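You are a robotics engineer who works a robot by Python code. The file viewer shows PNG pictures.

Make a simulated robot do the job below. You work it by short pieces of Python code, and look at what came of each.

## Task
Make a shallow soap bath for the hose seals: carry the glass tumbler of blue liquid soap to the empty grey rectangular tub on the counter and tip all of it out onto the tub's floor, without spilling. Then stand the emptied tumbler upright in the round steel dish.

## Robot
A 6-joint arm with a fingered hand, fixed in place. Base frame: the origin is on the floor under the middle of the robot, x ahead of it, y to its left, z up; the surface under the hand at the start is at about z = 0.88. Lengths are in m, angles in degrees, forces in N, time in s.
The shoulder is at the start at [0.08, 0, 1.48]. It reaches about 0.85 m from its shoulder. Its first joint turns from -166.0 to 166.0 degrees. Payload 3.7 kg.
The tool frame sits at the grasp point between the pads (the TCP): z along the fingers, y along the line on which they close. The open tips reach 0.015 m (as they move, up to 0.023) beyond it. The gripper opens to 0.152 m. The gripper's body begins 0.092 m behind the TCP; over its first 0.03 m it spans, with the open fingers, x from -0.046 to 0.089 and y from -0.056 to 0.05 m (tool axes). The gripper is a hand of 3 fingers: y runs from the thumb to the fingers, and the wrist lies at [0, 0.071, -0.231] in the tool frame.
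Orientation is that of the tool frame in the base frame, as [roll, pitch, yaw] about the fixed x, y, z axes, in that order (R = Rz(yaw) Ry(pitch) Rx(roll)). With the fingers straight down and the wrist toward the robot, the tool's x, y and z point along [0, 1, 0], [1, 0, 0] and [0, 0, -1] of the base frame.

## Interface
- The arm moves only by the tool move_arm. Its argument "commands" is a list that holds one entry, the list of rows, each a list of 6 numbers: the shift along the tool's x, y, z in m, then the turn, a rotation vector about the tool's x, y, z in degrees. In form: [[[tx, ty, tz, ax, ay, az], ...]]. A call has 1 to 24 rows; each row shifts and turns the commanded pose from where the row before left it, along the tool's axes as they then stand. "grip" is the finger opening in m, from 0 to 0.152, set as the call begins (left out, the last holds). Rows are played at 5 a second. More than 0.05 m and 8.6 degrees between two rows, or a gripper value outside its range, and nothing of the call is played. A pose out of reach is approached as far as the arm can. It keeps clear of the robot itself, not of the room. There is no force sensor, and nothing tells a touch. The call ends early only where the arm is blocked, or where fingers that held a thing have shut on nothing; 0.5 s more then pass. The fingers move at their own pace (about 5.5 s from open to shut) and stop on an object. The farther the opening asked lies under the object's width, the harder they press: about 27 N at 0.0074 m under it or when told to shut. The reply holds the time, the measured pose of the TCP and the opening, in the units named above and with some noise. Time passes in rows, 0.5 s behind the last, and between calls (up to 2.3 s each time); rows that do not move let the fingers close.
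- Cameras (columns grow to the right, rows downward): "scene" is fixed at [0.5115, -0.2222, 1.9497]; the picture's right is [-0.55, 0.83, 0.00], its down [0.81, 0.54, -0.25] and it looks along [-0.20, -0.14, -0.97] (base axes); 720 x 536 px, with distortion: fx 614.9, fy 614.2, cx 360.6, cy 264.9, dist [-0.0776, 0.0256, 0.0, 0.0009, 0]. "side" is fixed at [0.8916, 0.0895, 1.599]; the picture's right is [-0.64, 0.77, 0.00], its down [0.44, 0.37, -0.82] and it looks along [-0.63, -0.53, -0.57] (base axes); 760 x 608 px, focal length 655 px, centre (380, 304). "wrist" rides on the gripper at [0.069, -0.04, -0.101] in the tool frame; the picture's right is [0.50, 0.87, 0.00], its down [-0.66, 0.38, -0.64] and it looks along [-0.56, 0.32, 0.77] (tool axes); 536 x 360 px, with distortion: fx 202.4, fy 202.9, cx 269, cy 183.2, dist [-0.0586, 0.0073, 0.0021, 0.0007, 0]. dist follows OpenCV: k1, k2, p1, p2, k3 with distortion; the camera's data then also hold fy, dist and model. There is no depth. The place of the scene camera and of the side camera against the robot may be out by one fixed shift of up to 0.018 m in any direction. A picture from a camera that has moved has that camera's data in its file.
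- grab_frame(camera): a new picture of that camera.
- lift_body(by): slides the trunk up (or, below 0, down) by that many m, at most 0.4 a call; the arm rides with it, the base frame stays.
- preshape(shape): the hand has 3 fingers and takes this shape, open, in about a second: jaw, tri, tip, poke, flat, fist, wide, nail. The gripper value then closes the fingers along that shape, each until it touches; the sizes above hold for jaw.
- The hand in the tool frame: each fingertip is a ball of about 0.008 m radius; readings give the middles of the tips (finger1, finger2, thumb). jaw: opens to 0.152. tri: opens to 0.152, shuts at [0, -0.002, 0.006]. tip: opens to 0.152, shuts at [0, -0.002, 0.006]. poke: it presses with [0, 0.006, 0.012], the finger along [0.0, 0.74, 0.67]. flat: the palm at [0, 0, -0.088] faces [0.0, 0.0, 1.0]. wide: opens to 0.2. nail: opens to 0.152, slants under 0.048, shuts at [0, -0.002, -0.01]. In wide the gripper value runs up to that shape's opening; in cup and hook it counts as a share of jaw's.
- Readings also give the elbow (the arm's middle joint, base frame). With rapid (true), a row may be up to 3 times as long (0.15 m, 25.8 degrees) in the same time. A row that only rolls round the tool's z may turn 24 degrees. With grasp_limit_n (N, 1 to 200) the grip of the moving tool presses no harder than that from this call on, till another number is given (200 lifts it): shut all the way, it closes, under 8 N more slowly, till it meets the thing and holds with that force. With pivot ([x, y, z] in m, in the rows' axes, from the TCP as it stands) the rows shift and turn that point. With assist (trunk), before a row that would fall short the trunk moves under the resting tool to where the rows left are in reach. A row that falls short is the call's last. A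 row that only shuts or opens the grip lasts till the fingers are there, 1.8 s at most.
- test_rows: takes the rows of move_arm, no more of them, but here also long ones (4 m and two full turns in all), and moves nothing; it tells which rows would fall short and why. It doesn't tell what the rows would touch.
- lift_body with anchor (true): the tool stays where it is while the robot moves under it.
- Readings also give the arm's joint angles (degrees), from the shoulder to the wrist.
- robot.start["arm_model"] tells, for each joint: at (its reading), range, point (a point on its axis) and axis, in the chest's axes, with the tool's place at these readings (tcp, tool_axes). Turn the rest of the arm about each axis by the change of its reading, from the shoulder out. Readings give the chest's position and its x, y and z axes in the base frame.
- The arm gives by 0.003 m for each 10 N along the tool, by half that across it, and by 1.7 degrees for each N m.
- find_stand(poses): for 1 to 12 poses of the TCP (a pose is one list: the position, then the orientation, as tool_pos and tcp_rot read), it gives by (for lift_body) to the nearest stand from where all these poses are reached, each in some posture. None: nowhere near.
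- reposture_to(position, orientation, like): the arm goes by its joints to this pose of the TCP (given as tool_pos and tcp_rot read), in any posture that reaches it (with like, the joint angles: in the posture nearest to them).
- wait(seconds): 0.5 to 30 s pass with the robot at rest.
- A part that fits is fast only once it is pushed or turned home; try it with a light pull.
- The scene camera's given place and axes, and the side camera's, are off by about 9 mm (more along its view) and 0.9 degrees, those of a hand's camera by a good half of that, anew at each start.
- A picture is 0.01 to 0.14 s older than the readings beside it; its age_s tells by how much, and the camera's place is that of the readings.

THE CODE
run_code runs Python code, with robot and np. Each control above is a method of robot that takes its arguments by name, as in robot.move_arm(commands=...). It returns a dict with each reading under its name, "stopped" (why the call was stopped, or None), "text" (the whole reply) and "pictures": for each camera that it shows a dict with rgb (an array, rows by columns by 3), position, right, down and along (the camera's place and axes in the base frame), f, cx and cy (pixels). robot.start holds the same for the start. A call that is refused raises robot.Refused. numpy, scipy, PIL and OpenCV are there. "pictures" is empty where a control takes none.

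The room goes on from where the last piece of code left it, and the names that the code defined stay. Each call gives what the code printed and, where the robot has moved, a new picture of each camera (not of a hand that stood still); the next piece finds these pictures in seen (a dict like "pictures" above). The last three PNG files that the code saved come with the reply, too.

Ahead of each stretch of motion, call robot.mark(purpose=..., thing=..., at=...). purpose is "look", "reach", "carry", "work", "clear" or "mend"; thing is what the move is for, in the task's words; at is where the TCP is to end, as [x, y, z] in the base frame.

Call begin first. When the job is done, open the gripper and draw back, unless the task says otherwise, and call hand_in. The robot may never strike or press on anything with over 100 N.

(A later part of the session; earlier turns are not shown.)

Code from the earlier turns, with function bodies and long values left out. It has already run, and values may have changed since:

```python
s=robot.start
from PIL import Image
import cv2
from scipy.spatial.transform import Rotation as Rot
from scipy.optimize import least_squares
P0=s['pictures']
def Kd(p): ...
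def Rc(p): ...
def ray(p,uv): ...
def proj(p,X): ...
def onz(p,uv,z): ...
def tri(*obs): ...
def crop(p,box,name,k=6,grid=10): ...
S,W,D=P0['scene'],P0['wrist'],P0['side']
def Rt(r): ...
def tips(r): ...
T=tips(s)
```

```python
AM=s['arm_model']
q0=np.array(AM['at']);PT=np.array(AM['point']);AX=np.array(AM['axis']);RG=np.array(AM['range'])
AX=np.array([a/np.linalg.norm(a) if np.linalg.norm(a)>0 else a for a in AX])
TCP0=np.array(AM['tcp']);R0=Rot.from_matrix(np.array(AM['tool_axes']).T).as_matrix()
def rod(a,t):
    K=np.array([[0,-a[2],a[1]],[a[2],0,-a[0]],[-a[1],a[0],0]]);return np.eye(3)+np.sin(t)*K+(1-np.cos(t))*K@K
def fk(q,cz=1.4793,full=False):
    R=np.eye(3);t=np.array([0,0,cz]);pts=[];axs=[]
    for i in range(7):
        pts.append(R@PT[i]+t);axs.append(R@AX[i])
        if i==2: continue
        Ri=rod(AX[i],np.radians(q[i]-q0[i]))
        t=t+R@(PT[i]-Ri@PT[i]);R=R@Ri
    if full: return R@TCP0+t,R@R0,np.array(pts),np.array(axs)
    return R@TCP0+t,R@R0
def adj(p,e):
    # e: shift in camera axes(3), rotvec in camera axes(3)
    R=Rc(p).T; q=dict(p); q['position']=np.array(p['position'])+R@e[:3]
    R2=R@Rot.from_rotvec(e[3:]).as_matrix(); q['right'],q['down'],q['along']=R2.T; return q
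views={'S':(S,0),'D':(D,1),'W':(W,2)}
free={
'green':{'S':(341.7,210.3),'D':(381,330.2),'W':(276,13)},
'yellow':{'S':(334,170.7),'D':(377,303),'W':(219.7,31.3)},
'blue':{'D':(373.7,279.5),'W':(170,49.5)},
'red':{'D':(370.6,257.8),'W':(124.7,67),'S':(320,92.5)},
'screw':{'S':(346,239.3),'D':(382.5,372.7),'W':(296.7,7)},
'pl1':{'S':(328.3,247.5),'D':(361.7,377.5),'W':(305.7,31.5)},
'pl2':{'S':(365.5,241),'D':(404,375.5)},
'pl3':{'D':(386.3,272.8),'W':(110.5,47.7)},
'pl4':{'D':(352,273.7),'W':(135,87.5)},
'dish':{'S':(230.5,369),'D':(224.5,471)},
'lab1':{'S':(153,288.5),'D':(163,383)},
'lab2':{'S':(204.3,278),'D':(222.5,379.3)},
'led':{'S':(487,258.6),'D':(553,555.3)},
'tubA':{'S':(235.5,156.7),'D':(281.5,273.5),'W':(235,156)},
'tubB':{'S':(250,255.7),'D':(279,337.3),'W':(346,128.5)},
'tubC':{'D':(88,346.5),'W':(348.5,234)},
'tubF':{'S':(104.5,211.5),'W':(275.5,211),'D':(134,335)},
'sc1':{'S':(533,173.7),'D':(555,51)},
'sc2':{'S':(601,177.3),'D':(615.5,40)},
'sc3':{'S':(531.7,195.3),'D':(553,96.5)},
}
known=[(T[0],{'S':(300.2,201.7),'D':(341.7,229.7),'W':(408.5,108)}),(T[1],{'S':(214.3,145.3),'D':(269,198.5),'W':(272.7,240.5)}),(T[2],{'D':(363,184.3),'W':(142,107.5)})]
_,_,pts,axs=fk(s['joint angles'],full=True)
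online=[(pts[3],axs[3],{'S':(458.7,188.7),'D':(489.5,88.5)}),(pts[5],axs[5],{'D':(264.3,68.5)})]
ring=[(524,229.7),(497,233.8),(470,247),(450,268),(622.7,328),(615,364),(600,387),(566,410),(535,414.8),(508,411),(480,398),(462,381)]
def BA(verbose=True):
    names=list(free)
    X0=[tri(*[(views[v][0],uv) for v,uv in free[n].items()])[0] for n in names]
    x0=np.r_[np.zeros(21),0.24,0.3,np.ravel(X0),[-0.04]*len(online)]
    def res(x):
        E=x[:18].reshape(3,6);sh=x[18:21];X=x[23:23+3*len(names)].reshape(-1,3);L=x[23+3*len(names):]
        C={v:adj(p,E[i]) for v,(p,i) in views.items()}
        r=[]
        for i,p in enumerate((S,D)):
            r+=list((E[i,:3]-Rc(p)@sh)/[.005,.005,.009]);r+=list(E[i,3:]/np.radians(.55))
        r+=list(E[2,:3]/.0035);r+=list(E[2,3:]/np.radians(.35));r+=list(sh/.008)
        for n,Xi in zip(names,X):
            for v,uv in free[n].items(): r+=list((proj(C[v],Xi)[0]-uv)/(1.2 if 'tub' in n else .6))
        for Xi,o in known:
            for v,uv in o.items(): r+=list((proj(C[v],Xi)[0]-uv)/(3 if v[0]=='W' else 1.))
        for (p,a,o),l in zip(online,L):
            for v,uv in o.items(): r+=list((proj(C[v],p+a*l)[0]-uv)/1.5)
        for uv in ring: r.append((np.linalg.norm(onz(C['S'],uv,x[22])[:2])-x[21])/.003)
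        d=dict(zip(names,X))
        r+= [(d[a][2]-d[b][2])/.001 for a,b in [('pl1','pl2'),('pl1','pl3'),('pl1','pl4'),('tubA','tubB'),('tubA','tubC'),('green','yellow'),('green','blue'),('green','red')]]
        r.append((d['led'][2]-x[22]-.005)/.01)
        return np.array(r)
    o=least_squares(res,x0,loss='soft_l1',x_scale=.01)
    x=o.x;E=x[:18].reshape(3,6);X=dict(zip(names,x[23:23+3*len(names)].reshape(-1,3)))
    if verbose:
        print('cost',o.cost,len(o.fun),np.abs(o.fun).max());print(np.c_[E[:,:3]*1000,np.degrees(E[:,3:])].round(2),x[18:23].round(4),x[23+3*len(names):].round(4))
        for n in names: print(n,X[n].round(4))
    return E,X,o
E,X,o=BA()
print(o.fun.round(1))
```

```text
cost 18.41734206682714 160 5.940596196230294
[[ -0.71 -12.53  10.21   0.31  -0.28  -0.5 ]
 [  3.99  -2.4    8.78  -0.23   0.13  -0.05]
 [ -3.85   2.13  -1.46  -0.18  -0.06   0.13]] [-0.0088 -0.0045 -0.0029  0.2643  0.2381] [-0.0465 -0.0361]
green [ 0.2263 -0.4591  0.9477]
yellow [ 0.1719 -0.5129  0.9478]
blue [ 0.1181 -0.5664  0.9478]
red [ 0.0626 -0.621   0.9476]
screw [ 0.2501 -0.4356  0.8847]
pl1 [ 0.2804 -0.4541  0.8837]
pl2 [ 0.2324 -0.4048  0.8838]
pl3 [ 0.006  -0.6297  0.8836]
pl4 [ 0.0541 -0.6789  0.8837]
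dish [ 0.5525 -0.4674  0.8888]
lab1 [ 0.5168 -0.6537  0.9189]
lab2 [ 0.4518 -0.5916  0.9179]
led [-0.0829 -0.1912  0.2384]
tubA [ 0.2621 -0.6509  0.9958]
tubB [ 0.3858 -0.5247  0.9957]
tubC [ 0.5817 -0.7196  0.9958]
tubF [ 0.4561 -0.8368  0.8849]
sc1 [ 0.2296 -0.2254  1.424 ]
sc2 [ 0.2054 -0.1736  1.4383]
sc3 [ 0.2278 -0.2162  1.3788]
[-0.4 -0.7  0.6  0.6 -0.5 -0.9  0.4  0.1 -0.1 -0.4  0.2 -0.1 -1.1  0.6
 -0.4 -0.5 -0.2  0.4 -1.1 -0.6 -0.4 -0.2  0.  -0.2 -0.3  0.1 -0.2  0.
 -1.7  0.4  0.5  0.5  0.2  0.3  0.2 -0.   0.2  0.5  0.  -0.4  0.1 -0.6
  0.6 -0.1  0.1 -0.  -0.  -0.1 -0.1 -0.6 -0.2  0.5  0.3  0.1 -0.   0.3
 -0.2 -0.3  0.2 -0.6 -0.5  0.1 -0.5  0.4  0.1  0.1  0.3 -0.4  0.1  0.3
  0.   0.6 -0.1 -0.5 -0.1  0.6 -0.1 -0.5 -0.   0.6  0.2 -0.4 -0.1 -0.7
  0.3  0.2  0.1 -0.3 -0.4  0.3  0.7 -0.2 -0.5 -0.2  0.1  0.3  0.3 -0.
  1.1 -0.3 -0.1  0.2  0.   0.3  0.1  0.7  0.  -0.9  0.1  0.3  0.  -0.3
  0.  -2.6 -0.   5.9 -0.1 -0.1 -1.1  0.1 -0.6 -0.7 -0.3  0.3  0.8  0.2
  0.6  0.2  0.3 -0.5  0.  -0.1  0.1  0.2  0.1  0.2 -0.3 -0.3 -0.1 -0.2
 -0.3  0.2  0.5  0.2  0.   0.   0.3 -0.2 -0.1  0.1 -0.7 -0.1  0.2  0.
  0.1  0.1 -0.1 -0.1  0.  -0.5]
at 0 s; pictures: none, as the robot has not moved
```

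```python
del free['sc3']
E,X,o=BA(False)
Sc,Dc,Wc=adj(S,E[0]),adj(D,E[1]),adj(W,E[2])
def fitcirc(obs,x0):
    f=lambda x:[np.linalg.norm(onz(p,uv,x[2])[:2]-x[:2])-x[3] for p,uvs in obs for uv in uvs]
    o=least_squares(f,x0);return o.x.round(4),np.abs(o.fun).max().round(4)
print('rim',fitcirc([(Sc,[(363.3,434.5),(415,435),(389,408.4),(389,461.3)]),(Dc,[(380.7,516),(450.7,518),(414,487.1),(417,546.2)])],[.5,-.18,.98,.04]))
print('liq',fitcirc([(Sc,[(366.4,434),(409.8,434),(388,412),(388,456.7)]),(Dc,[(413,511.3),(415,564.3)])],[.5,-.18,.94,.04]))
for uv in [(384.5,562),(442,563),(432,583),(393,581),(424,586.5),(438,577)]: print(onz(Dc,uv,.882).round(4))
print('dishrim',fitcirc([(Sc,[(181.5,369),(272.3,366),(228,323),(226,414.5)]),(Dc,[(164.2,467),(277.5,451),(231,416.5),(211,502.5)])],[.55,-.46,.92,.07]))
print('shelf top corner',tri((Sc,(88.5,488)),(Dc,(96,7))),'bottom',tri((Sc,(100.5,486.5)),(Dc,(103,38))))
print('wall',onz(Dc,(90,407),.88),onz(Dc,(10,606),.88),onz(Sc,(117,530),.88),onz(Sc,(78,20),.88))
print('edge',onz(Dc,(410,164),.88),onz(Dc,(543,606),.88),onz(Sc,(495,534),.88),onz(Sc,(377,2),.88))
for z in (1.0,1.04,1.08,1.12): print('cap',onz(Dc,(409.5,595),z).round(3),proj(Sc,onz(Dc,(409.5,595),z)),onz(Sc,(388,524),z-.06).round(3))
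print('blue thing',onz(Wc,(535,135),.9))
crop(S,(0,400,160,536),'a.png',5)
crop(D,(0,0,200,120),'b.png',5)
```

```text
rim (array([ 0.4905, -0.1867,  0.9683,  0.0399]), np.float64(0.0004))
liq (array([ 0.4907, -0.1868,  0.9285,  0.0352]), np.float64(0.0009))
[ 0.5149 -0.2119  0.882 ]
[ 0.471  -0.1575  0.882 ]
[ 0.5001 -0.1512  0.882 ]
[ 0.5278 -0.1882  0.882 ]
[ 0.5098 -0.1558  0.882 ]
[ 0.4892 -0.1503  0.882 ]
dishrim (array([ 0.5531, -0.4663,  0.9194,  0.0756]), np.float64(0.0008))
shelf top corner (array([ 0.6425, -0.3607,  1.5076]), [0.0004, 0.0004]) bottom (array([ 0.643 , -0.36  ,  1.4882]), [0.0004, 0.0004])
wall [ 0.60137335 -0.73543018  0.88      ] [ 0.83408412 -0.50602343  0.88      ] [ 0.87200069 -0.46590881  0.88      ] [ 0.16974039 -1.16196091  0.88      ]
edge [-0.47381004 -0.93957315  0.88      ] [ 0.44003982 -0.03705455  0.88      ] [0.52528708 0.04800205 0.88      ] [-0.20356264 -0.67221     0.88      ]
cap [ 0.588 -0.121  1.   ] [[390.67323917 517.68608425]] [ 0.603 -0.112  0.94 ]
cap [ 0.607 -0.107  1.04 ] [[392.43833459 540.37489915]] [ 0.599 -0.117  0.98 ]
cap [ 0.627 -0.093  1.08 ] [[394.39025498 565.46186757]] [ 0.595 -0.122  1.02 ]
cap [ 0.647 -0.079  1.12 ] [[396.55993877 593.33971153]] [ 0.591 -0.127  1.06 ]
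blue thing [ 0.81310811 -0.3333621   0.9       ]
at 0 s; pictures: a.png, b.png
```

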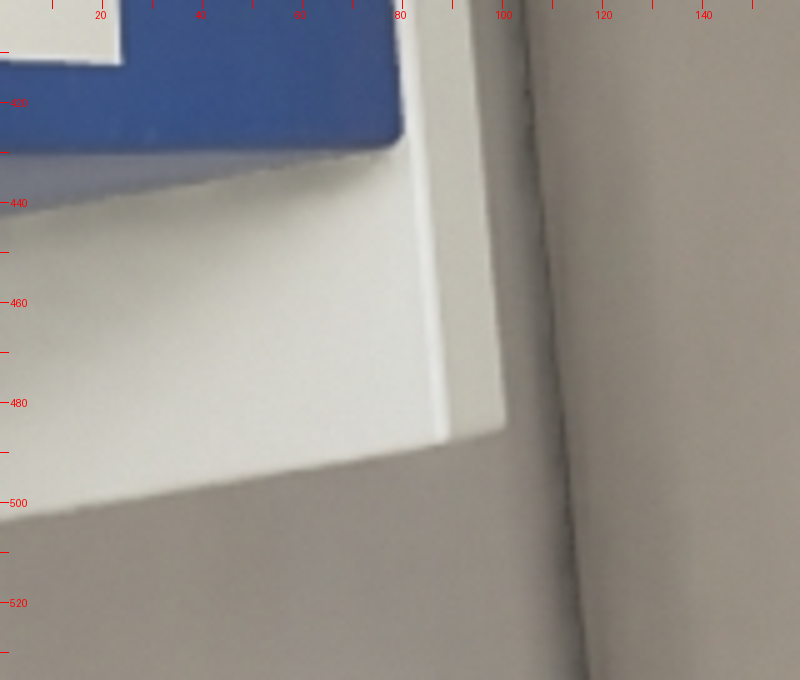

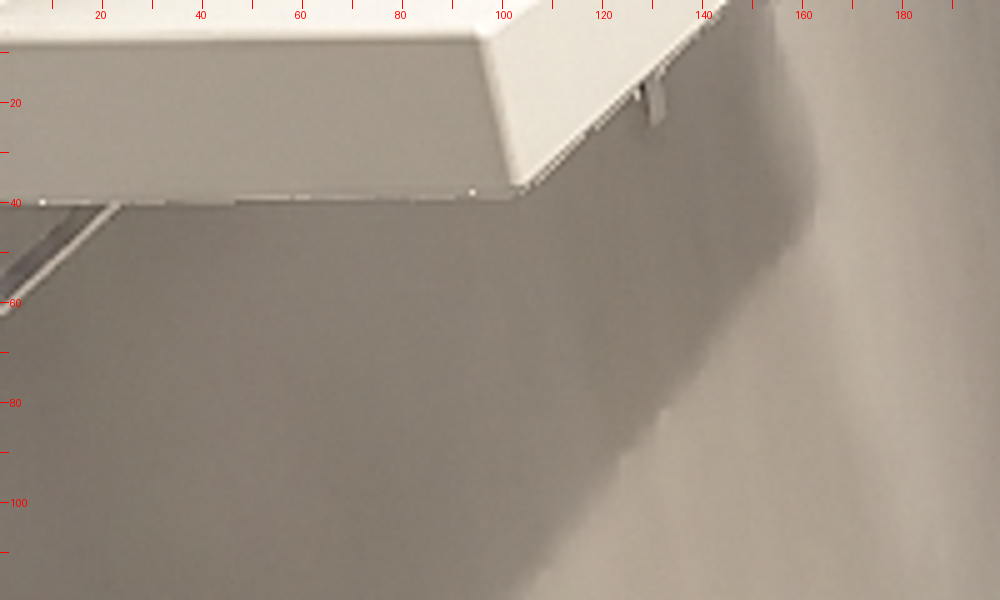

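```python
IDX=[0,1,3,4,5,6]
def ik(p,R,qi,cz):
    q=np.array(qi,float)
    for it in range(60):
        pp,RR,pts,axs=fk(q,cz,True)
        e=np.r_[p-pp,.3*Rot.from_matrix(R@RR.T).as_rotvec()]
        if np.linalg.norm(e)<1e-5: break
        J=np.array([np.r_[np.cross(axs[i],pp-pts[i]),.3*axs[i]] for i in IDX]).T
        dq=np.linalg.solve(J.T@J+1e-5*np.eye(6),J.T@e)
        dq*=min(1,.4/np.abs(dq).max());q[IDX]+=np.degrees(dq)
    return q,np.linalg.norm(e)
def margin(q): return np.minimum(q-RG[:,0],RG[:,1]-q)[IDX].min()
def allik(p,R,cz):
    out=[]
    for q5,q6,q7 in [(0,-60,0),(90,-60,90),(-90,-60,-90),(90,-60,-90),(-90,-60,90),(0,40,0),(90,40,0),(-90,40,0)]:
        q,e=ik(p,R,[50,40,0,60,q5,q6,q7],cz);q=(q+180)%360-180
        if e<1e-4 and margin(q)>0 and not any(np.abs(q-a).max()<1 for a in out): out.append(q)
    return out
def Rdown(ydeg): # tool y azimuth
    y=np.array([np.cos(np.radians(ydeg)),np.sin(np.radians(ydeg)),0]);z=np.array([0,0,-1.]);return np.c_[np.cross(y,z),y,z]
G=np.array([.4905,-.1867]);RIM=.9683;GR=.04;GH=.088
TUBC=np.array([.422,-.685]);U=np.array([.709,-.705]);V=np.array([.705,.709]);DISH=np.array([.553,-.467])
dep=.022
def pourpose(lip,az,dt,th,dep=dep):
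    # dt: lip direction in the tool (deg from tool x), az: azimuth of the tumbler's bottom when tilted
    d=np.array([np.cos(np.radians(dt)),np.sin(np.radians(dt)),0])
    R=Rdown(az+180+(dt-90))
    b=np.array([np.cos(np.radians(az)),np.sin(np.radians(az)),0])
    assert np.allclose(R@d,-b)
    R=rod(np.cross([0,0,-1],b),np.radians(th))@R
    return lip-R@(d*GR+[0,0,-dep]),R
for cz in (1.479,1.40):
  for dt in (90,210,330):
    for az in (-135,-105,-75,-60,-45,-30,-15,15,45):
        def lipf(th): return np.r_[TUBC-0.0*U,np.interp(th,[0,50,90,120],[1.11,1.05,1.04,1.08])]
        p,R=pourpose(lipf(0),az,dt,0)
        for q in allik(p,R,cz):
            qs=[q]
            for th in range(5,125,5):
                q,e=ik(*pourpose(lipf(th),az,dt,th),q,cz)
                if e>1e-4 or margin(q)<0: break
                qs.append(q)
            qs=np.array(qs)
            if len(qs)>17: print(cz,dt,az,'to',5*(len(qs)-1),'marg',round(min(margin(a) for a in qs)),'step',np.abs(np.diff(qs,axis=0)).max().round(),qs[0][IDX].round(),qs[-1][IDX].round())
print()
for y in range(-180,180,30): print(y,[a[IDX].round() for a in allik(np.r_[G,RIM-dep],Rdown(y),1.479)],[a[IDX].round() for a in allik(np.r_[DISH,RIM-dep],Rdown(y),1.479)])
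```

```text
-180 [array([ 29.,  15.,  86.,  20., -66., 149.])] []
-150 [array([ 32.,  20.,  79.,  35., -80., 117.])] []
-120 [array([ 33.,  27.,  68.,  40., -96.,  90.])] []
-90 [array([  32.,   35.,   53.,   35., -109.,   63.])] []
-60 [] []
-30 [] []
0 [] []
30 [array([  18.,   38.,   48.,  -31., -112.,  -53.])] []
60 [array([  16.,   30.,   63.,  -39., -101.,  -81.])] []
90 [array([  16.,   22.,   75.,  -38.,  -86., -107.])] []
120 [array([  19.,   17.,   84.,  -27.,  -71., -136.])] []
150 [] []
at 0 s; pictures: none, as the robot has not moved
```

```python
import time;t0=time.time()
for cz in (1.35,1.28,1.2):
  for dt in (90,210,330):
    for az in (-120,-90,-65,-45,-20,10):
        def lipf(th): return np.r_[TUBC-0.02*U,np.interp(th,[0,50,90,120],[1.11,1.05,1.04,1.08])]
        p,R=pourpose(lipf(80),az,dt,80)
        for q in allik(p,R,cz):
            qs={80:q}
            for rng in (range(85,135,5),range(75,-5,-5)):
              q=qs[80]
              for th in rng:
                q,e=ik(*pourpose(lipf(th),az,dt,th),q,cz)
                if e>1e-4 or margin(q)<0: break
                qs[th]=q
            k=sorted(qs);Q=np.array([qs[a] for a in k])
            if k[-1]>=100: print(cz,dt,az,'th',k[0],k[-1],'step',np.abs(np.diff(Q,axis=0)).max().round(),Q[0][IDX].round(),qs[80][IDX].round(),Q[-1][IDX].round())
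print(time.time()-t0)
for cz in (1.3,1.25,1.2):
  for y in (-150,-165,180,165,150,120,105,90,75): print(cz,y,[a[IDX].round() for a in allik(np.r_[G,RIM-dep],Rdown(y),cz)],[a[IDX].round() for a in allik(np.r_[DISH,RIM-dep+.004],Rdown(y),cz)])
```

```text
1.35 210 -90 th 60 110 step 98.0 [ 63.  69.  19.  23. -44.  58.] [ 61.  50.  47.  15. -35.  56.] [ 59.  45.  37. 149.  -6. -95.]
1.35 210 -65 th 70 115 step 18.0 [ 70.  61.  30.  46. -57.  19.] [ 70.  53.  41.  52. -52.  12.] [ 70.  51.  21. 113. -43. -66.]
1.35 330 -65 th 70 110 step 14.0 [ 58.  63.  26. -49. -57. -15.] [ 57.  54.  38. -54. -53.  -8.] [ 57.  49.  29. -99. -43.  50.]
1.35 330 -45 th 60 120 step 34.0 [ 63.  70.  18. -31. -47. -46.] [ 64.  49.  48. -28. -39. -42.] [  65.   50.   22. -150.  -28.  102.]
1.28 210 -90 th 60 125 step 94.0 [ 63.  68.  37.  18. -59.  65.] [ 61.  52.  58.  11. -47.  61.] [  60.   46.   42.  161.  -13. -115.]
1.28 210 -65 th 65 125 step 17.0 [ 70.  67.  35.  40. -68.  31.] [ 70.  54.  54.  45. -61.  24.] [ 70.  48.  38. 111. -42. -62.]
1.28 330 -65 th 65 125 step 17.0 [ 58.  69.  32. -42. -69. -28.] [ 57.  55.  52. -47. -62. -21.] [  57.   49.   35. -110.  -45.   63.]
1.28 330 -45 th 60 130 step 36.0 [ 63.  68.  36. -25. -62. -56.] [ 64.  51.  59. -22. -51. -49.] [  65.   48.   34. -147.  -27.  103.]
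1.28 330 -45 th 80 110 step 13.0 [ 64.  51.  59. 158.  51. 131.] [ 64.  51.  59. 158.  51. 131.] [ 66.  42.  59. 135.  19. 170.]
1.28 330 -20 th 65 115 step 22.0 [ 70.  69.  31.   6. -49. -92.] [ 73.  59.  43.  20. -41. -94.] [  75.   55.   30.  107.  -22. -160.]
1.28 330 -20 th 80 120 step 25.0 [  73.   59.   43. -160.   41.   86.] [  73.   59.   43. -160.   41.   86.] [ 75.  59.  17. -48.  29.  -2.]
1.2 90 -45 th 40 100 step 17.0 [ 69.  77.  31.  42. -36. 140.] [ 71.  52.  53. 127. -29.  63.] [ 71.  56.  30. 161. -58.  31.]
1.2 210 -120 th 75 110 step 13.0 [ 53.  79.  19. -33. -46. 115.] [ 52.  74.  26. -37. -47. 115.] [ 49.  69.  19. -89. -37. 145.]
1.2 210 -120 th 75 110 step 13.0 [ 53.  79.  19. 147.  46. -65.] [ 52.  74.  26. 143.  47. -65.] [ 49.  69.  19.  91.  37. -35.]
1.2 210 -90 th 55 130 step 91.0 [ 64.  84.  20.  20. -63.  67.] [ 61.  57.  64.  10. -59.  63.] [ 60.  46.  55. 125.  -6. -81.]
1.2 210 -65 th 60 130 step 19.0 [ 70.  83.  21.  38. -73.  35.] [ 70.  59.  60.  41. -70.  33.] [ 70.  48.  51. 102. -40. -50.]
1.2 210 -45 th 75 125 step 16.0 [ 75.  80.  16.  56. -77.   2.] [ 76.  71.  32.  58. -78.   5.] [ 77.  63.  22. 103. -67. -53.]
1.2 330 -65 th 65 130 step 15.0 [ 58.  74.  37. -40. -77. -35.] [ 57.  60.  59. -43. -71. -30.] [  57.   49.   49. -102.  -43.   50.]
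1.2 330 -45 th 60 130 step 37.0 [ 63.  75.  39. -23. -71. -60.] [ 64.  57.  65. -19. -62. -54.] [  65.   45.   57. -101.  -15.   55.]
1.2 330 -20 th 60 130 step 25.0 [ 69.  81.  25.   1. -57. -91.] [ 73.  63.  51.  16. -53. -89.] [  74.   56.   35.  127.  -23. -168.]
1.2 330 -20 th 80 130 step 25.0 [  73.   63.   51. -164.   53.   91.] [  73.   63.   51. -164.   53.   91.] [ 74.  56.  35. -53.  23.  12.]
5.356373310089111
1.3 -150 [array([  32.,   30.,  104.,   37., -108.,  137.])] []
1.3 -165 [array([  31.,   28.,  108.,   28., -103.,  149.])] []
1.3 180 [array([  29.,   26.,  110.,   18., -100.,  160.])] []
1.3 165 [] []
1.3 150 [] []
1.3 120 [array([  19.,   27.,  108.,  -26., -102., -152.])] []
1.3 105 [array([  17.,   29.,  105.,  -35., -107., -140.])] []
1.3 90 [array([  16.,   32.,  100.,  -42., -112., -129.])] []
1.3 75 [] []
1.25 -150 [array([  32.,   35.,  107.,   39., -115.,  143.])] []
1.25 -165 [array([  31.,   34.,  111.,   30., -111.,  153.])] []
1.25 180 [array([  29.,   32.,  114.,   19., -108.,  163.])] []
1.25 165 [] []
1.25 150 [] [array([ 46.,  70.,  30.,  12., -62., 162.])]
1.25 120 [array([  19.,   33.,  112.,  -27., -110., -156.])] [array([  43.,   70.,   30.,  -12.,  -62., -161.])]
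1.25 105 [array([  17.,   35.,  108.,  -37., -114., -146.])] []
1.25 90 [] []
1.25 75 [] []
1.2 -150 [] []
1.2 -165 [] []
1.2 180 [] []
1.2 165 [] [array([ 48.,  78.,  24.,  22., -68., 145.]), array([ 48.,  87.,   3.,  25., -57., 140.])]
1.2 150 [] [array([ 46.,  73.,  35.,  11., -69., 163.])]
1.2 120 [] [array([  43.,   73.,   34.,  -12.,  -69., -162.])]
1.2 105 [] [array([  41.,   78.,   23.,  -23.,  -68., -144.])]
1.2 90 [] []
1.2 75 [] []
at 0 s; pictures: none, as the robot has not moved
```

```python
Rs=Rt(s);ps=np.array(s['tool_pos'])
def onfinger(p,uv,ang,ps,Rs):
    d=Rs@np.array([np.cos(np.radians(ang)),np.sin(np.radians(ang)),0]);n=np.cross(d,Rs[:,2])
    o,v=ray(p,uv);X=o+v*((ps-o)@n)/(v@n);return np.array([(X-ps)@d,(X-ps)@Rs[:,2]]).round(4)
for uv in [(269,198.5),(269,187),(274.5,166.5),(292,142),(286,125),(296,105)]: print(onfinger(Dc,uv,150,ps,Rs))
def pose6(p,R): return [float(a) for a in np.r_[p,Rot.from_matrix(R).as_euler('xyz',degrees=True)]]
keys=[(np.r_[G,RIM-dep],Rdown(-165)),pourpose(np.array([.385,-.625,1.05]),-78,210,42),pourpose(np.array([.41,-.67,1.03]),-72,210,80),pourpose(np.array([.41,-.67,1.07]),-70,210,120),(np.r_[DISH,RIM-dep+.004],Rdown(150))]
for k in keys: print([a.round() for a in allik(*k,1.25)],robot.find_stand(poses=[pose6(*k)])['text'])
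print(robot.find_stand(poses=[pose6(*k) for k in keys]))
```

```text
[0.0848 0.006 ]
[ 0.083  -0.0128]
[ 0.0716 -0.0457]
[ 0.0426 -0.0845]
[ 0.0494 -0.1084]
[ 0.0331 -0.1372]
[array([  31.,   34.,    0.,  111.,   30., -111.,  153.])] by: -0.1
[array([ 68.,  78.,   0.,  30.,  30., -83.,  60.])] by: None
[array([ 67.,  53.,   0.,  59.,  35., -59.,  36.])] by: -0.3
[array([ 68.,  44.,   0.,  55.,  88., -32., -35.]), array([ 68.,  44.,   0.,  55., -92.,  32., 145.])] by: -0.4
[array([ 46.,  70.,   0.,  30.,  12., -62., 162.])] by: None
{'stopped': None, 'text': 'by: None', 'by': None, 'pictures': {}}
at 0 s; pictures: scene, wrist, side
```

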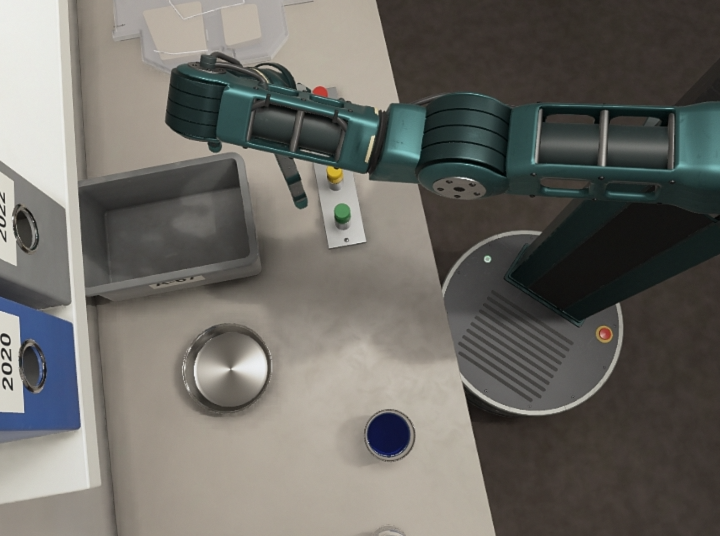

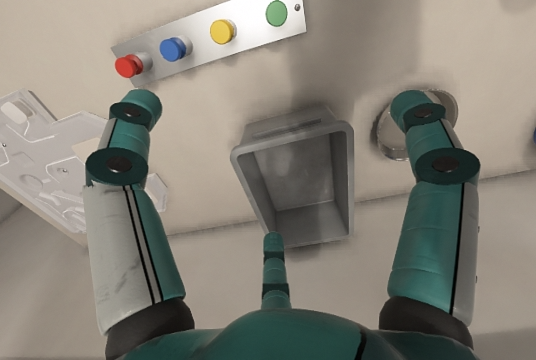

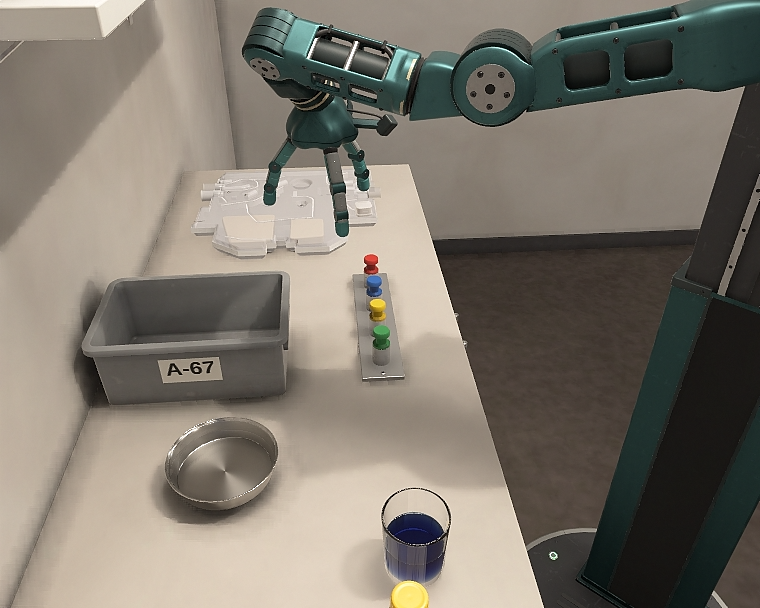

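```python
def rows_from(p,R,poses):
    out=[]
    for p2,R2 in poses:
        out.append([float(a) for a in np.r_[R.T@(p2-p),np.degrees(Rot.from_matrix(R.T@R2).as_rotvec())]]);p,R=p2,R2
    return out
print(robot.find_stand(poses=[pose6(ps,Rs)])['text'])
up=np.array([0,0,.229])
via=[(np.array([.42,-.36,1.17]),Rdown(-90))]
for seq in ([0],[0,4],[0,1],[0,2],[0,2,3]):
    r=robot.test_rows(commands=[rows_from(ps,Rs,via+[(keys[i][0]+up,keys[i][1]) for i in seq])]);print(seq,r['text'])
```

```text
by: None
[0] would fall short: row 1, 2 (row 1: joint 5 at its end (1 is at the shoulder); short by 0.233 m and 89.0 degrees; another posture of the arm reaches the last pose; with assist the robot looks for a place from which the rows are in reach)
fingertips at the last pose, as now bent (base frame): [[0.469, -0.268, 1.17], [0.431, -0.127, 1.17], [0.572, -0.165, 1.17]]
[0, 4] would fall short: row 1, 2, 3 (row 1: joint 5 at its end (1 is at the shoulder); short by 0.233 m and 89.0 degrees; another posture of the arm reaches the last pose; with assist the robot looks for a place from which the rows are in reach)
fingertips at the last pose, as now bent (base frame): [[0.48, -0.509, 1.174], [0.553, -0.382, 1.174], [0.626, -0.509, 1.174]]
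[0, 1] would fall short: row 1, 2, 3 (row 1: joint 5 at its end (1 is at the shoulder); short by 0.233 m and 89.0 degrees; another posture of the arm reaches the last pose; with assist the robot looks for a place from which the rows are in reach)
fingertips at the last pose, as now bent (base frame): [[0.408, -0.734, 1.342], [0.317, -0.657, 1.257], [0.46, -0.627, 1.257]]
[0, 2] would fall short: row 1, 2, 3 (row 1: joint 5 at its end (1 is at the shoulder); short by 0.233 m and 89.0 degrees; another posture of the arm reaches the last pose; with assist the robot looks for a place from which the rows are in reach)
fingertips at the last pose, as now bent (base frame): [[0.425, -0.717, 1.377], [0.349, -0.718, 1.252], [0.487, -0.673, 1.253]]
[0, 2, 3] would fall short: row 1, 2, 3, 4 (row 1: joint 5 at its end (1 is at the shoulder); short by 0.233 m and 89.0 degrees; another posture of the arm reaches the last pose; with assist the robot looks for a place from which the rows are in reach)
fingertips at the last pose, as now bent (base frame): [[0.397, -0.634, 1.421], [0.35, -0.719, 1.311], [0.487, -0.669, 1.312]]
at 0 s; pictures: scene, wrist, side
```

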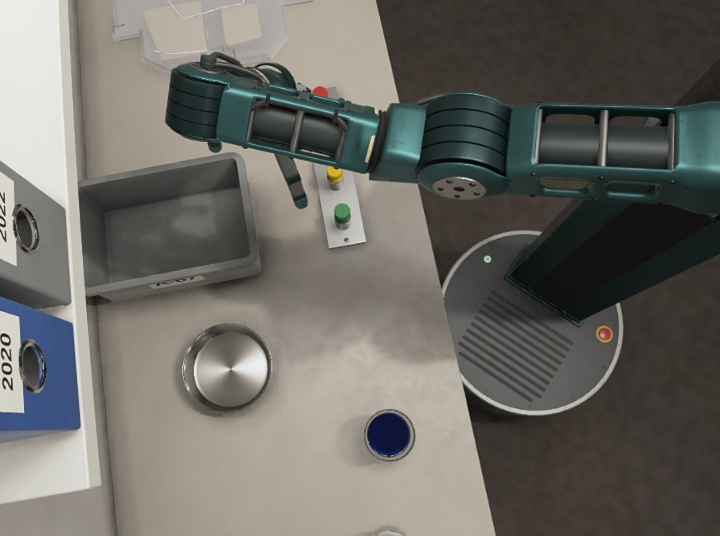

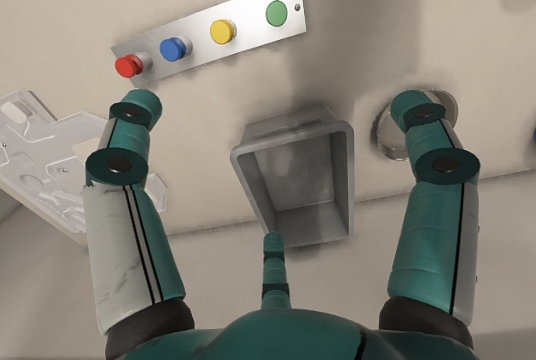

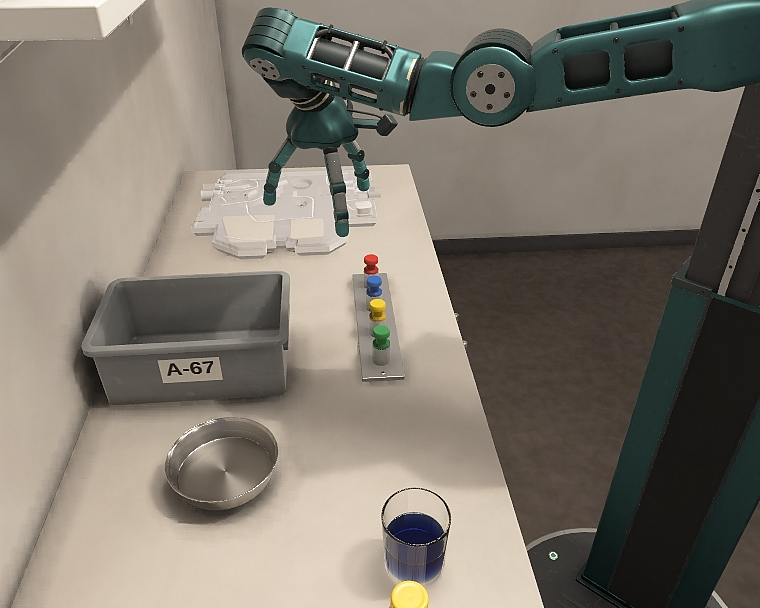

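```python
YG=-165
qa=np.array(s['joint angles']);qa,_=ik(ps,Rs,qa,1.4793)
qb=allik(np.r_[G,1.178],Rdown(YG),1.4793)[0];print(qa.round(1),qb.round(1))
def appr(t):
    q=qa+(qb-qa)*t
    q[5]+=4*np.sin(np.pi*t)
    return fk(q)
for t in np.linspace(0,1,9):
    p,R=appr(t);print(round(t,2),p.round(3),'tilt',np.degrees(np.arccos(-R[2,2])).round(1),'yaz',np.degrees(np.arctan2(R[1,1],R[0,1])).round())
# collision model
def seg(a,b,r,n): return [np.r_[np.array(a)+(np.array(b)-np.array(a))*t,r] for t in np.linspace(0,1,n)]
def cyl(r,z,a): return np.array([r*np.cos(np.radians(a)),r*np.sin(np.radians(a)),z])
HS=[]
for a in (30,150,270):
    HS+=seg(cyl(.048,.012,a),cyl(.06,-.04,a),.012,6)+seg(cyl(.06,-.04,a),cyl(.037,-.092,a),.013,6)+seg(cyl(.035,-.105,a),cyl(.025,-.13,a),.02,2)
for a in range(0,360,30): HS+=seg(cyl(.035,-.1,a),cyl(.028,-.14,a),.012,3)
HS+=seg([0,0,-.14],[0,.071,-.231],.04,5)+[np.r_[0,.071,-.231,.055],np.r_[.075,-.043,-.108,.025]]
HS=np.array(HS)
def glasspts(dep): return np.array([np.r_[cyl(GR-.005*t,-dep+GH*t,a),0] for t in np.linspace(0,1,6) for a in range(0,360,15)])
def tubdist(Pw):
    u=(Pw[:,:2]-TUBC)@U;v=(Pw[:,:2]-TUBC)@V
    a=np.abs(u)-.143;b=np.abs(v)-.0935
    sd=np.where((a<0)&(b<0),np.maximum(a,b),np.hypot(np.maximum(a,0),np.maximum(b,0)))
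    return np.hypot(np.maximum(np.abs(sd)-.007,0),np.maximum(Pw[:,2]-.996,0))
def clear(p,R,dep=dep):
    g=glasspts(dep)
    return (tubdist(HS[:,:3]@R.T+p)-HS[:,3]).min(),tubdist(g[:,:3]@R.T+p).min()
def uv2(u,v,z): return np.r_[TUBC+U*u+V*v,z]
for th in (30,40,50,60,70,80,90,100,110,120):
  for az in (-80,-65):
    o=[]
    for u in (-.07,-.04,-.01,.02,.05):
        best=None
        for z in np.arange(.94,1.15,.005):
            p,R=pourpose(uv2(u,.005,z),az,210,th)
            if min(clear(p,R))>.015: best=z;break
        w=p+R@[0,.071,-.231]
        o.append((u,round(float(best),3),round(float(np.linalg.norm(w-[.08,0,1.25])),3)))
    print(th,az,o)
```

```text
[  64.5   68.1    0.    33.4  -39.9 -114.9  -77.6] [  31.    33.8    0.   110.8   29.8 -111.5  153.5]
0.0 [ 0.265 -0.536  1.172] tilt 0.2 yaz 0.0
0.12 [ 0.338 -0.569  1.172] tilt 22.3 yaz -14.0
0.25 [ 0.395 -0.58   1.189] tilt 40.0 yaz -30.0
0.38 [ 0.434 -0.568  1.206] tilt 51.1 yaz -55.0
0.5 [ 0.458 -0.532  1.213] tilt 53.9 yaz -94.0
0.62 [ 0.473 -0.473  1.205] tilt 48.2 yaz -126.0
0.75 [ 0.485 -0.393  1.19 ] tilt 35.8 yaz -143.0
0.88 [ 0.493 -0.295  1.178] tilt 19.0 yaz -154.0
1.0 [ 0.49  -0.187  1.178] tilt 0.0 yaz -165.0
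30 -80 [(-0.07, 1.055, 0.646), (-0.04, 1.055, 0.674), (-0.01, 1.055, 0.701), (0.02, 1.055, 0.729), (0.05, 1.07, 0.758)]
30 -65 [(-0.07, 0.94, 0.668), (-0.04, 0.94, 0.695), (-0.01, 0.94, 0.722), (0.02, 1.05, 0.744), (0.05, 1.07, 0.773)]
40 -80 [(-0.07, 1.05, 0.609), (-0.04, 1.05, 0.637), (-0.01, 1.05, 0.665), (0.02, 1.05, 0.693), (0.05, 1.065, 0.721)]
40 -65 [(-0.07, 0.95, 0.631), (-0.04, 0.94, 0.659), (-0.01, 0.94, 0.686), (0.02, 1.04, 0.707), (0.05, 1.065, 0.735)]
50 -80 [(-0.07, 1.04, 0.575), (-0.04, 1.04, 0.603), (-0.01, 1.04, 0.631), (0.02, 1.04, 0.659), (0.05, 1.055, 0.687)]
50 -65 [(-0.07, 0.97, 0.596), (-0.04, 0.94, 0.628), (-0.01, 0.94, 0.655), (0.02, 1.025, 0.672), (0.05, 1.06, 0.699)]
60 -80 [(-0.07, 1.025, 0.547), (-0.04, 1.025, 0.575), (-0.01, 1.025, 0.602), (0.02, 1.025, 0.631), (0.05, 1.045, 0.658)]
60 -65 [(-0.07, 0.98, 0.567), (-0.04, 0.96, 0.597), (-0.01, 0.95, 0.626), (0.02, 1.015, 0.643), (0.05, 1.05, 0.668)]
70 -80 [(-0.07, 1.01, 0.527), (-0.04, 1.01, 0.554), (-0.01, 1.01, 0.582), (0.02, 1.01, 0.61), (0.05, 1.035, 0.635)]
70 -65 [(-0.07, 0.995, 0.543), (-0.04, 0.98, 0.572), (-0.01, 0.97, 0.601), (0.02, 1.0, 0.622), (0.05, 1.035, 0.644)]
80 -80 [(-0.07, 1.005, 0.514), (-0.04, 0.995, 0.544), (-0.01, 0.995, 0.571), (0.02, 0.995, 0.598), (0.05, 1.02, 0.621)]
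80 -65 [(-0.07, 1.005, 0.526), (-0.04, 1.0, 0.554), (-0.01, 0.99, 0.582), (0.02, 0.99, 0.609), (0.05, 1.025, 0.629)]
90 -80 [(-0.07, 1.02, 0.504), (-0.04, 1.015, 0.533), (-0.01, 1.01, 0.561), (0.02, 1.01, 0.589), (0.05, 1.01, 0.616)]
90 -65 [(-0.07, 1.02, 0.516), (-0.04, 1.015, 0.543), (-0.01, 1.01, 0.571), (0.02, 1.0, 0.6), (0.05, 1.01, 0.624)]
100 -80 [(-0.07, 1.035, 0.503), (-0.04, 1.035, 0.529), (-0.01, 1.035, 0.556), (0.02, 1.035, 0.583), (0.05, 1.035, 0.611)]
100 -65 [(-0.07, 1.035, 0.514), (-0.04, 1.035, 0.539), (-0.01, 1.035, 0.565), (0.02, 1.03, 0.593), (0.05, 1.025, 0.621)]
110 -80 [(-0.07, 1.05, 0.509), (-0.04, 1.055, 0.533), (-0.01, 1.055, 0.559), (0.02, 1.055, 0.586), (0.05, 1.065, 0.61)]
110 -65 [(-0.07, 1.05, 0.52), (-0.04, 1.055, 0.543), (-0.01, 1.055, 0.568), (0.02, 1.055, 0.594), (0.05, 1.06, 0.619)]
120 -80 [(-0.07, 1.075, 0.517), (-0.04, 1.08, 0.541), (-0.01, 1.085, 0.565), (0.02, 1.09, 0.591), (0.05, 1.105, 0.613)]
120 -65 [(-0.07, 1.065, 0.532), (-0.04, 1.08, 0.551), (-0.01, 1.08, 0.576), (0.02, 1.085, 0.6), (0.05, 1.1, 0.622)]
at 0 s; pictures: none, as the robot has not moved
```

```python
N=24
def trap(N,ra=2,rb=2):
    v=np.ones(N)
    for i in range(ra): v[i]*=(i+1)/(ra+1)
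    for i in range(rb): v[-1-i]*=(i+1)/(rb+1)
    return np.cumsum(v)/v.sum()
ts=np.r_[0,trap(N)]
from math import comb
def bez(C,t): n=len(C)-1;return sum(comb(n,i)*t**i*(1-t)**(n-i)*np.array(C[i]) for i in range(n+1))
pb=np.r_[G,1.178]
def mk(x):
    C=[qa]+[np.insert(r,2,0) for r in x.reshape(-1,6)]+[qb];return [bez(C,t) for t in ts]
def res(x):
    Q=mk(x);F=[fk(q) for q in Q];r=[]
    for i in range(1,N+1):
        dt_=ts[i]-ts[i-1]
        w=np.degrees(Rot.from_matrix(F[i-1][1].T@F[i][1]).as_rotvec())
        r+=list((F[i][0]-F[i-1][0])*400/np.sqrt(dt_*N));r+=list(w/np.sqrt(dt_*N));r+=list((Q[i]-Q[i-1])*.25/np.sqrt(dt_*N))
        r.append(20*max(0,np.linalg.norm(w)-8.3));r.append(5*max(0,-112.5+ (0 if i>2 else -(3-i)*.7)-Q[i][5]));r.append(5*max(0,32-Q[i][3]));r.append(300*max(0,1.15-F[i][0][2]))
    return r
o=least_squares(res,np.ravel([(qa+(qb-qa)*t)[IDX] for t in (1/6,2/6,3/6,4/6,5/6)]),max_nfev=60)
Q=mk(o.x);APP=[fk(q) for q in Q][1:]
rows=rows_from(ps,Rs,APP)
for q,(p,R),r in zip(Q[1:],APP,rows): print(q[IDX].round(),p.round(3),'tilt',np.degrees(np.arccos(min(1,-R[2,2]))).round(1),round(np.linalg.norm(r[:3]),3),round(np.linalg.norm(r[3:]),1))
print(robot.test_rows(commands=[rows])['text'])
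kp=[(0,-105,np.array([.395,-.40,1.11])),(20,-98,uv2(-.16,.04,1.10)),(35,-92,uv2(-.10,.01,1.075)),(46,-88,uv2(-.062,.005,1.055)),(60,-82,uv2(-.025,.005,1.035)),(80,-74,uv2(-.01,.005,1.02)),(100,-70,uv2(-.01,.005,1.04)),(120,-70,uv2(-.015,.005,1.085))]
seq=[pourpose(l,az,210,th) for th,az,l in kp]+[pourpose(uv2(-.07,.03,1.09),-90,210,55),(np.array([.49,-.47,1.10]),Rdown(175)),(np.r_[DISH,1.03],Rdown(150)),(np.r_[DISH,.95],Rdown(150))]
q=qb
for p,R in seq:
    q,e=ik(p,R,q,1.25);print(p.round(3),q[IDX].round(),round(e,4),np.round(clear(p,R),3),np.linalg.norm(p+R@[0,.071,-.231]-[.08,0,1.25]).round(3))
print(robot.test_rows(commands=[rows_from(ps,Rs,APP[2::3]+[(p+up,R) for p,R in seq])])['text'])
```

```text
[  64.   68.   33.  -38. -114.  -74.] [ 0.273 -0.54   1.169] tilt 2.3 0.009 2.8
[  64.   68.   32.  -35. -113.  -67.] [ 0.288 -0.545  1.164] tilt 6.4 0.018 5.5
[  63.   68.   32.  -30. -113.  -57.] [ 0.312 -0.55   1.157] tilt 11.7 0.025 8.3
[  62.   68.   32.  -26. -112.  -47.] [ 0.335 -0.552  1.152] tilt 16.2 0.024 8.3
[  60.   67.   32.  -22. -112.  -36.] [ 0.357 -0.551  1.149] tilt 20.0 0.022 8.3
[  58.   67.   32.  -18. -113.  -25.] [ 0.378 -0.547  1.147] tilt 23.1 0.021 8.3
[  56.   67.   32.  -14. -113.  -14.] [ 0.398 -0.541  1.147] tilt 25.5 0.021 8.3
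[  54.   67.   32.  -10. -113.   -3.] [ 0.416 -0.532  1.147] tilt 27.1 0.02 8.3
[  52.   67.   32.   -6. -113.    8.] [ 0.433 -0.52   1.147] tilt 28.0 0.02 8.3
[  50.   67.   32.   -2. -113.   19.] [ 0.448 -0.506  1.148] tilt 28.2 0.021 8.3
[  49.   67.   33.    2. -113.   30.] [ 0.462 -0.489  1.148] tilt 27.8 0.022 8.3
[  47.   66.   34.    6. -113.   41.] [ 0.474 -0.47   1.148] tilt 26.9 0.022 8.3
[  45.   65.   36.   10. -112.   52.] [ 0.484 -0.45   1.148] tilt 25.5 0.023 8.3
[  43.   64.   39.   14. -112.   63.] [ 0.493 -0.428  1.148] tilt 23.8 0.023 8.3
[  42.   62.   44.   18. -113.   73.] [ 0.501 -0.406  1.148] tilt 21.8 0.024 8.2
[  41.   60.   49.   22. -113.   84.] [ 0.507 -0.383  1.148] tilt 19.5 0.024 8.2
[  40.   57.   57.   25. -113.   95.] [ 0.511 -0.358  1.15 ] tilt 17.0 0.025 8.1
[  39.   53.   65.   28. -113.  105.] [ 0.512 -0.333  1.152] tilt 14.3 0.026 8.0
[  38.   49.   74.   30. -113.  116.] [ 0.511 -0.306  1.155] tilt 11.3 0.028 7.8
[  37.   45.   84.   32. -112.  126.] [ 0.507 -0.277  1.16 ] tilt 8.1 0.03 7.6
[  35.   40.   94.   33. -112.  136.] [ 0.501 -0.246  1.166] tilt 5.0 0.032 7.3
[  34.   37.  104.   32. -112.  145.] [ 0.495 -0.215  1.172] tilt 2.1 0.032 6.8
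[  32.   35.  109.   31. -112.  151.] [ 0.491 -0.196  1.176] tilt 0.6 0.02 4.1
[  31.   34.  111.   30. -111.  153.] [ 0.49  -0.187  1.178] tilt 0.0 0.009 1.9
every row is in reach
fingertips at the last pose, as now bent (base frame): [[0.469, -0.268, 1.173], [0.431, -0.127, 1.173], [0.572, -0.165, 1.173]]
[ 0.385 -0.439  1.088] [  63.   65.   77.   47. -121.  135.] 0.0 [0.073 0.045] 0.519
[ 0.33  -0.589  1.093] [  70.   75.   52.   32. -108.   97.] 0.0 [0.07  0.023] 0.574
[ 0.357 -0.653  1.08 ] [ 68.  76.  40.  26. -91.  79.] 0.0 [0.054 0.03 ] 0.591
[ 0.383 -0.681  1.068] [ 66.  73.  39.  24. -80.  70.] 0.0 [0.048 0.021] 0.591
[ 0.413 -0.703  1.059] [ 65.  67.  43.  25. -68.  58.] 0.0 [0.039 0.021] 0.587
[ 0.426 -0.702  1.056] [ 66.  54.  55.  34. -55.  37.] 0.0 [0.034 0.035] 0.567
[ 0.423 -0.688  1.083] [ 67.  46.  60.  52. -41.  10.] 0.0 [0.025 0.078] 0.558
[ 0.415 -0.67   1.131] [ 67.  44.  56.  84. -31. -30.] 0.0 [0.021 0.112] 0.565
[ 0.394 -0.655  1.11 ] [ 63.  64.  65.  17. -86.  76.] 0.0 [0.091 0.07 ] 0.548
[ 0.49 -0.47  1.1 ] [ 54.  77.  48.  29. -95. 142.] 0.0 [0.094 0.075] 0.58
[ 0.553 -0.467  1.03 ] [ 46.  76.  35.  11. -72. 164.] 0.0 [0.09  0.109] 0.596
[ 0.553 -0.467  0.95 ] [ 46.  70.  30.  12. -62. 162.] 0.0 [0.076 0.106] 0.6
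would fall short: row 9, 10, 11 (row 9: joint 5 at its end (1 is at the shoulder); short by 0.257 m and 0.0 degrees; another posture of the arm reaches the last pose; with assist the robot looks for a place from which the rows are in reach)
fingertips at the last pose, as now bent (base frame): [[0.48, -0.509, 1.174], [0.553, -0.382, 1.174], [0.626, -0.509, 1.174]]
at 0 s; pictures: scene, wrist, side
```

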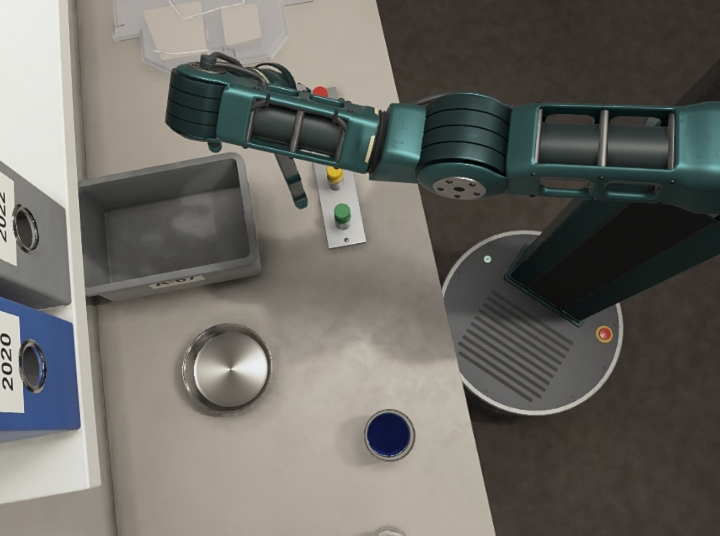

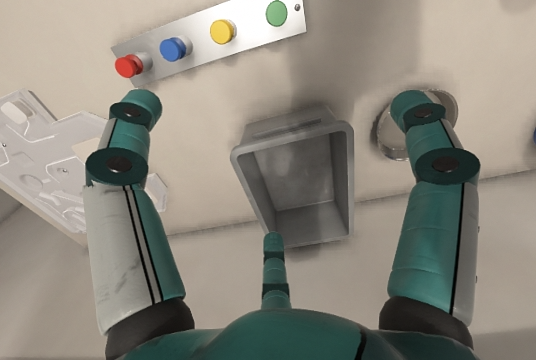

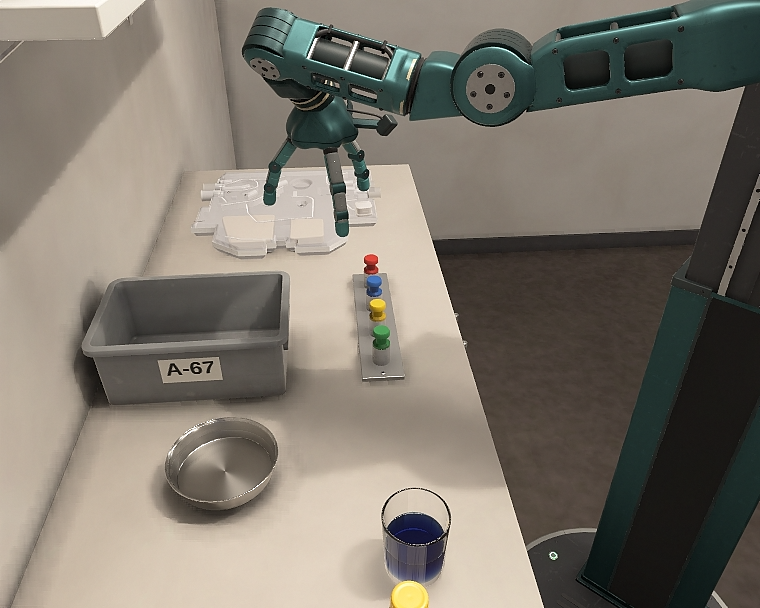

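```python
CZ=1.32;up=np.array([0,0,1.4793-CZ])
qb=allik(np.r_[G,.948]+up,Rdown(YG),1.4793)[0]
def res(x):
    Q=mk(x);F=[fk(q) for q in Q];r=[]
    for i in range(1,N+1):
        dt_=ts[i]-ts[i-1]
        w=np.degrees(Rot.from_matrix(F[i-1][1].T@F[i][1]).as_rotvec())
        r+=list((F[i][0]-F[i-1][0])*400/np.sqrt(dt_*N));r+=list(w/np.sqrt(dt_*N));r+=list((Q[i]-Q[i-1])*.25/np.sqrt(dt_*N))
        r.append(20*max(0,np.linalg.norm(w)-8.3));r.append(5*max(0,-112.5+ (0 if i>2 else -(3-i)*.7)-Q[i][5]));r.append(5*max(0,32-Q[i][3]));r.append(600*max(0,1.105-F[i][0][2]))
    return r
o=least_squares(res,np.ravel([(qa+(qb-qa)*t)[IDX] for t in (1/6,2/6,3/6,4/6,5/6)]),max_nfev=60)
Q=mk(o.x);APP=[fk(q) for q in Q][1:]
rows=rows_from(ps,Rs,APP)
for q,(p,R),r in zip(Q[1:],APP,rows): print(q[IDX].round(),p.round(3),'tilt',np.degrees(np.arccos(min(1,-R[2,2]))).round(1),round(np.linalg.norm(r[:3]),3),round(np.linalg.norm(r[3:]),1))
print(robot.test_rows(commands=[rows])['text'])
kp=[(0,-105,np.array([.42,-.39,1.10])),(20,-98,uv2(-.16,.04,1.105)),(35,-92,uv2(-.10,.01,1.08)),(46,-88,uv2(-.062,.005,1.06)),(60,-82,uv2(-.03,.005,1.04)),(80,-74,uv2(-.015,.005,1.025)),(100,-70,uv2(-.015,.005,1.04)),(120,-70,uv2(-.025,.005,1.085))]
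seq=[(np.r_[G,.99],Rdown(YG))]+[pourpose(l,az,210,th) for th,az,l in kp]+[pourpose(uv2(-.03,.005,1.07),-72,210,85),pourpose(uv2(-.07,.03,1.09),-90,210,55),(np.array([.49,-.47,1.10]),Rdown(175)),(np.r_[DISH,1.03],Rdown(150)),(np.r_[DISH,1.015],Rdown(150))]
q=qb
for p,R in seq:
    q,e=ik(p,R,q,CZ);print(p.round(3),q[IDX].round(),round(e,4),np.round(clear(p,R),3),np.linalg.norm(p+R@[0,.071,-.231]-[.08,0,CZ]).round(3))
print(robot.test_rows(commands=[rows_from(ps,Rs,APP[2::3]+[(p+up,R) for p,R in seq])])['text'])
```

```text
[  64.   68.   33.  -38. -114.  -74.] [ 0.272 -0.539  1.167] tilt 2.0 0.009 2.4
[  64.   68.   32.  -35. -113.  -68.] [ 0.286 -0.542  1.158] tilt 5.5 0.018 5.1
[  63.   67.   32.  -31. -113.  -57.] [ 0.307 -0.544  1.144] tilt 10.2 0.025 8.0
[  61.   65.   32.  -27. -112.  -46.] [ 0.328 -0.543  1.132] tilt 14.3 0.024 8.3
[  60.   64.   32.  -23. -113.  -36.] [ 0.347 -0.539  1.123] tilt 17.7 0.022 8.3
[  58.   64.   32.  -19. -113.  -25.] [ 0.366 -0.533  1.115] tilt 20.4 0.021 8.3
[  56.   63.   32.  -15. -113.  -13.] [ 0.384 -0.525  1.11 ] tilt 22.5 0.02 8.3
[  54.   63.   32.  -11. -113.   -2.] [ 0.401 -0.515  1.107] tilt 24.0 0.02 8.3
[  52.   63.   32.   -6. -113.    9.] [ 0.416 -0.503  1.105] tilt 24.9 0.02 8.3
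[  50.   63.   32.   -2. -113.   20.] [ 0.43  -0.488  1.104] tilt 25.2 0.02 8.3
[  49.   62.   33.    2. -112.   31.] [ 0.443 -0.472  1.104] tilt 25.0 0.021 8.3
[  47.   62.   34.    6. -112.   42.] [ 0.454 -0.453  1.104] tilt 24.3 0.022 8.3
[  45.   61.   37.   10. -113.   52.] [ 0.464 -0.434  1.104] tilt 23.2 0.022 8.2
[  44.   59.   40.   15. -113.   63.] [ 0.473 -0.413  1.105] tilt 21.8 0.023 8.1
[  43.   57.   45.   19. -113.   73.] [ 0.48  -0.391  1.105] tilt 20.1 0.023 8.0
[  41.   54.   51.   22. -113.   84.] [ 0.486 -0.368  1.105] tilt 18.3 0.023 7.7
[  40.   51.   58.   26. -112.   94.] [ 0.49  -0.344  1.104] tilt 16.2 0.024 7.6
[  39.   47.   66.   28. -112.  103.] [ 0.492 -0.32   1.105] tilt 14.0 0.025 7.4
[  38.   43.   75.   30. -111.  113.] [ 0.492 -0.294  1.105] tilt 11.5 0.026 7.3
[  37.   39.   84.   32. -109.  122.] [ 0.492 -0.267  1.106] tilt 8.8 0.027 7.4
[  35.   34.   92.   32. -107.  131.] [ 0.49  -0.24   1.107] tilt 5.9 0.027 7.4
[  33.   30.  100.   31. -104.  139.] [ 0.49  -0.213  1.108] tilt 2.8 0.027 7.4
[  32.   27.  104.   29. -102.  145.] [ 0.49  -0.195  1.108] tilt 0.9 0.017 4.9
[  31.   26.  106.   28. -101.  147.] [ 0.49  -0.187  1.107] tilt 0.0 0.008 2.4
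every row is in reach
fingertips at the last pose, as now bent (base frame): [[0.469, -0.268, 1.102], [0.431, -0.127, 1.103], [0.572, -0.165, 1.103]]
[ 0.49  -0.187  0.99 ] [  31.   30.  109.   29. -107.  151.] 0.0 [0.269 0.301] 0.411
[ 0.41  -0.429  1.078] [  60.   56.   77.   42. -113.  129.] 0.0 [0.067 0.053] 0.518
[ 0.33  -0.589  1.098] [  70.   67.   54.   32. -104.   95.] 0.0 [0.074 0.028] 0.57
[ 0.357 -0.653  1.085] [ 68.  70.  41.  26. -86.  77.] 0.0 [0.059 0.035] 0.59
[ 0.383 -0.681  1.073] [ 66.  68.  36.  25. -73.  67.] 0.0 [0.052 0.025] 0.595
[ 0.41  -0.699  1.064] [ 65.  62.  40.  26. -60.  54.] 0.0 [0.042 0.024] 0.591
[ 0.423 -0.698  1.061] [ 66.  51.  48.  39. -46.  28.] 0.0 [0.038 0.039] 0.58
[ 0.42  -0.685  1.083] [ 67.  45.  48.  67. -34.  -9.] 0.0 [0.024 0.078] 0.579
[ 0.407 -0.663  1.131] [ 68.  43.  44. 106. -33. -56.] 0.0 [0.023 0.112] 0.586
[ 0.412 -0.684  1.108] [ 67.  46.  63.  38. -53.  30.] 0.0 [0.077 0.084] 0.551
[ 0.394 -0.655  1.11 ] [ 63.  57.  64.  17. -79.  74.] 0.0 [0.091 0.07 ] 0.55
[ 0.49 -0.47  1.1 ] [ 54.  69.  51.  29. -91. 139.] 0.0 [0.094 0.075] 0.575
[ 0.553 -0.467  1.03 ] [ 46.  71.  32.  12. -64. 162.] 0.0 [0.09  0.109] 0.599
[ 0.553 -0.467  1.015] [ 46.  70.  29.  12. -61. 162.] 0.0 [0.087 0.109] 0.601
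every row is in reach
fingertips at the last pose, as now bent (base frame): [[0.48, -0.509, 1.169], [0.553, -0.382, 1.169], [0.626, -0.509, 1.169]]
at 0 s; pictures: scene, wrist, side
```

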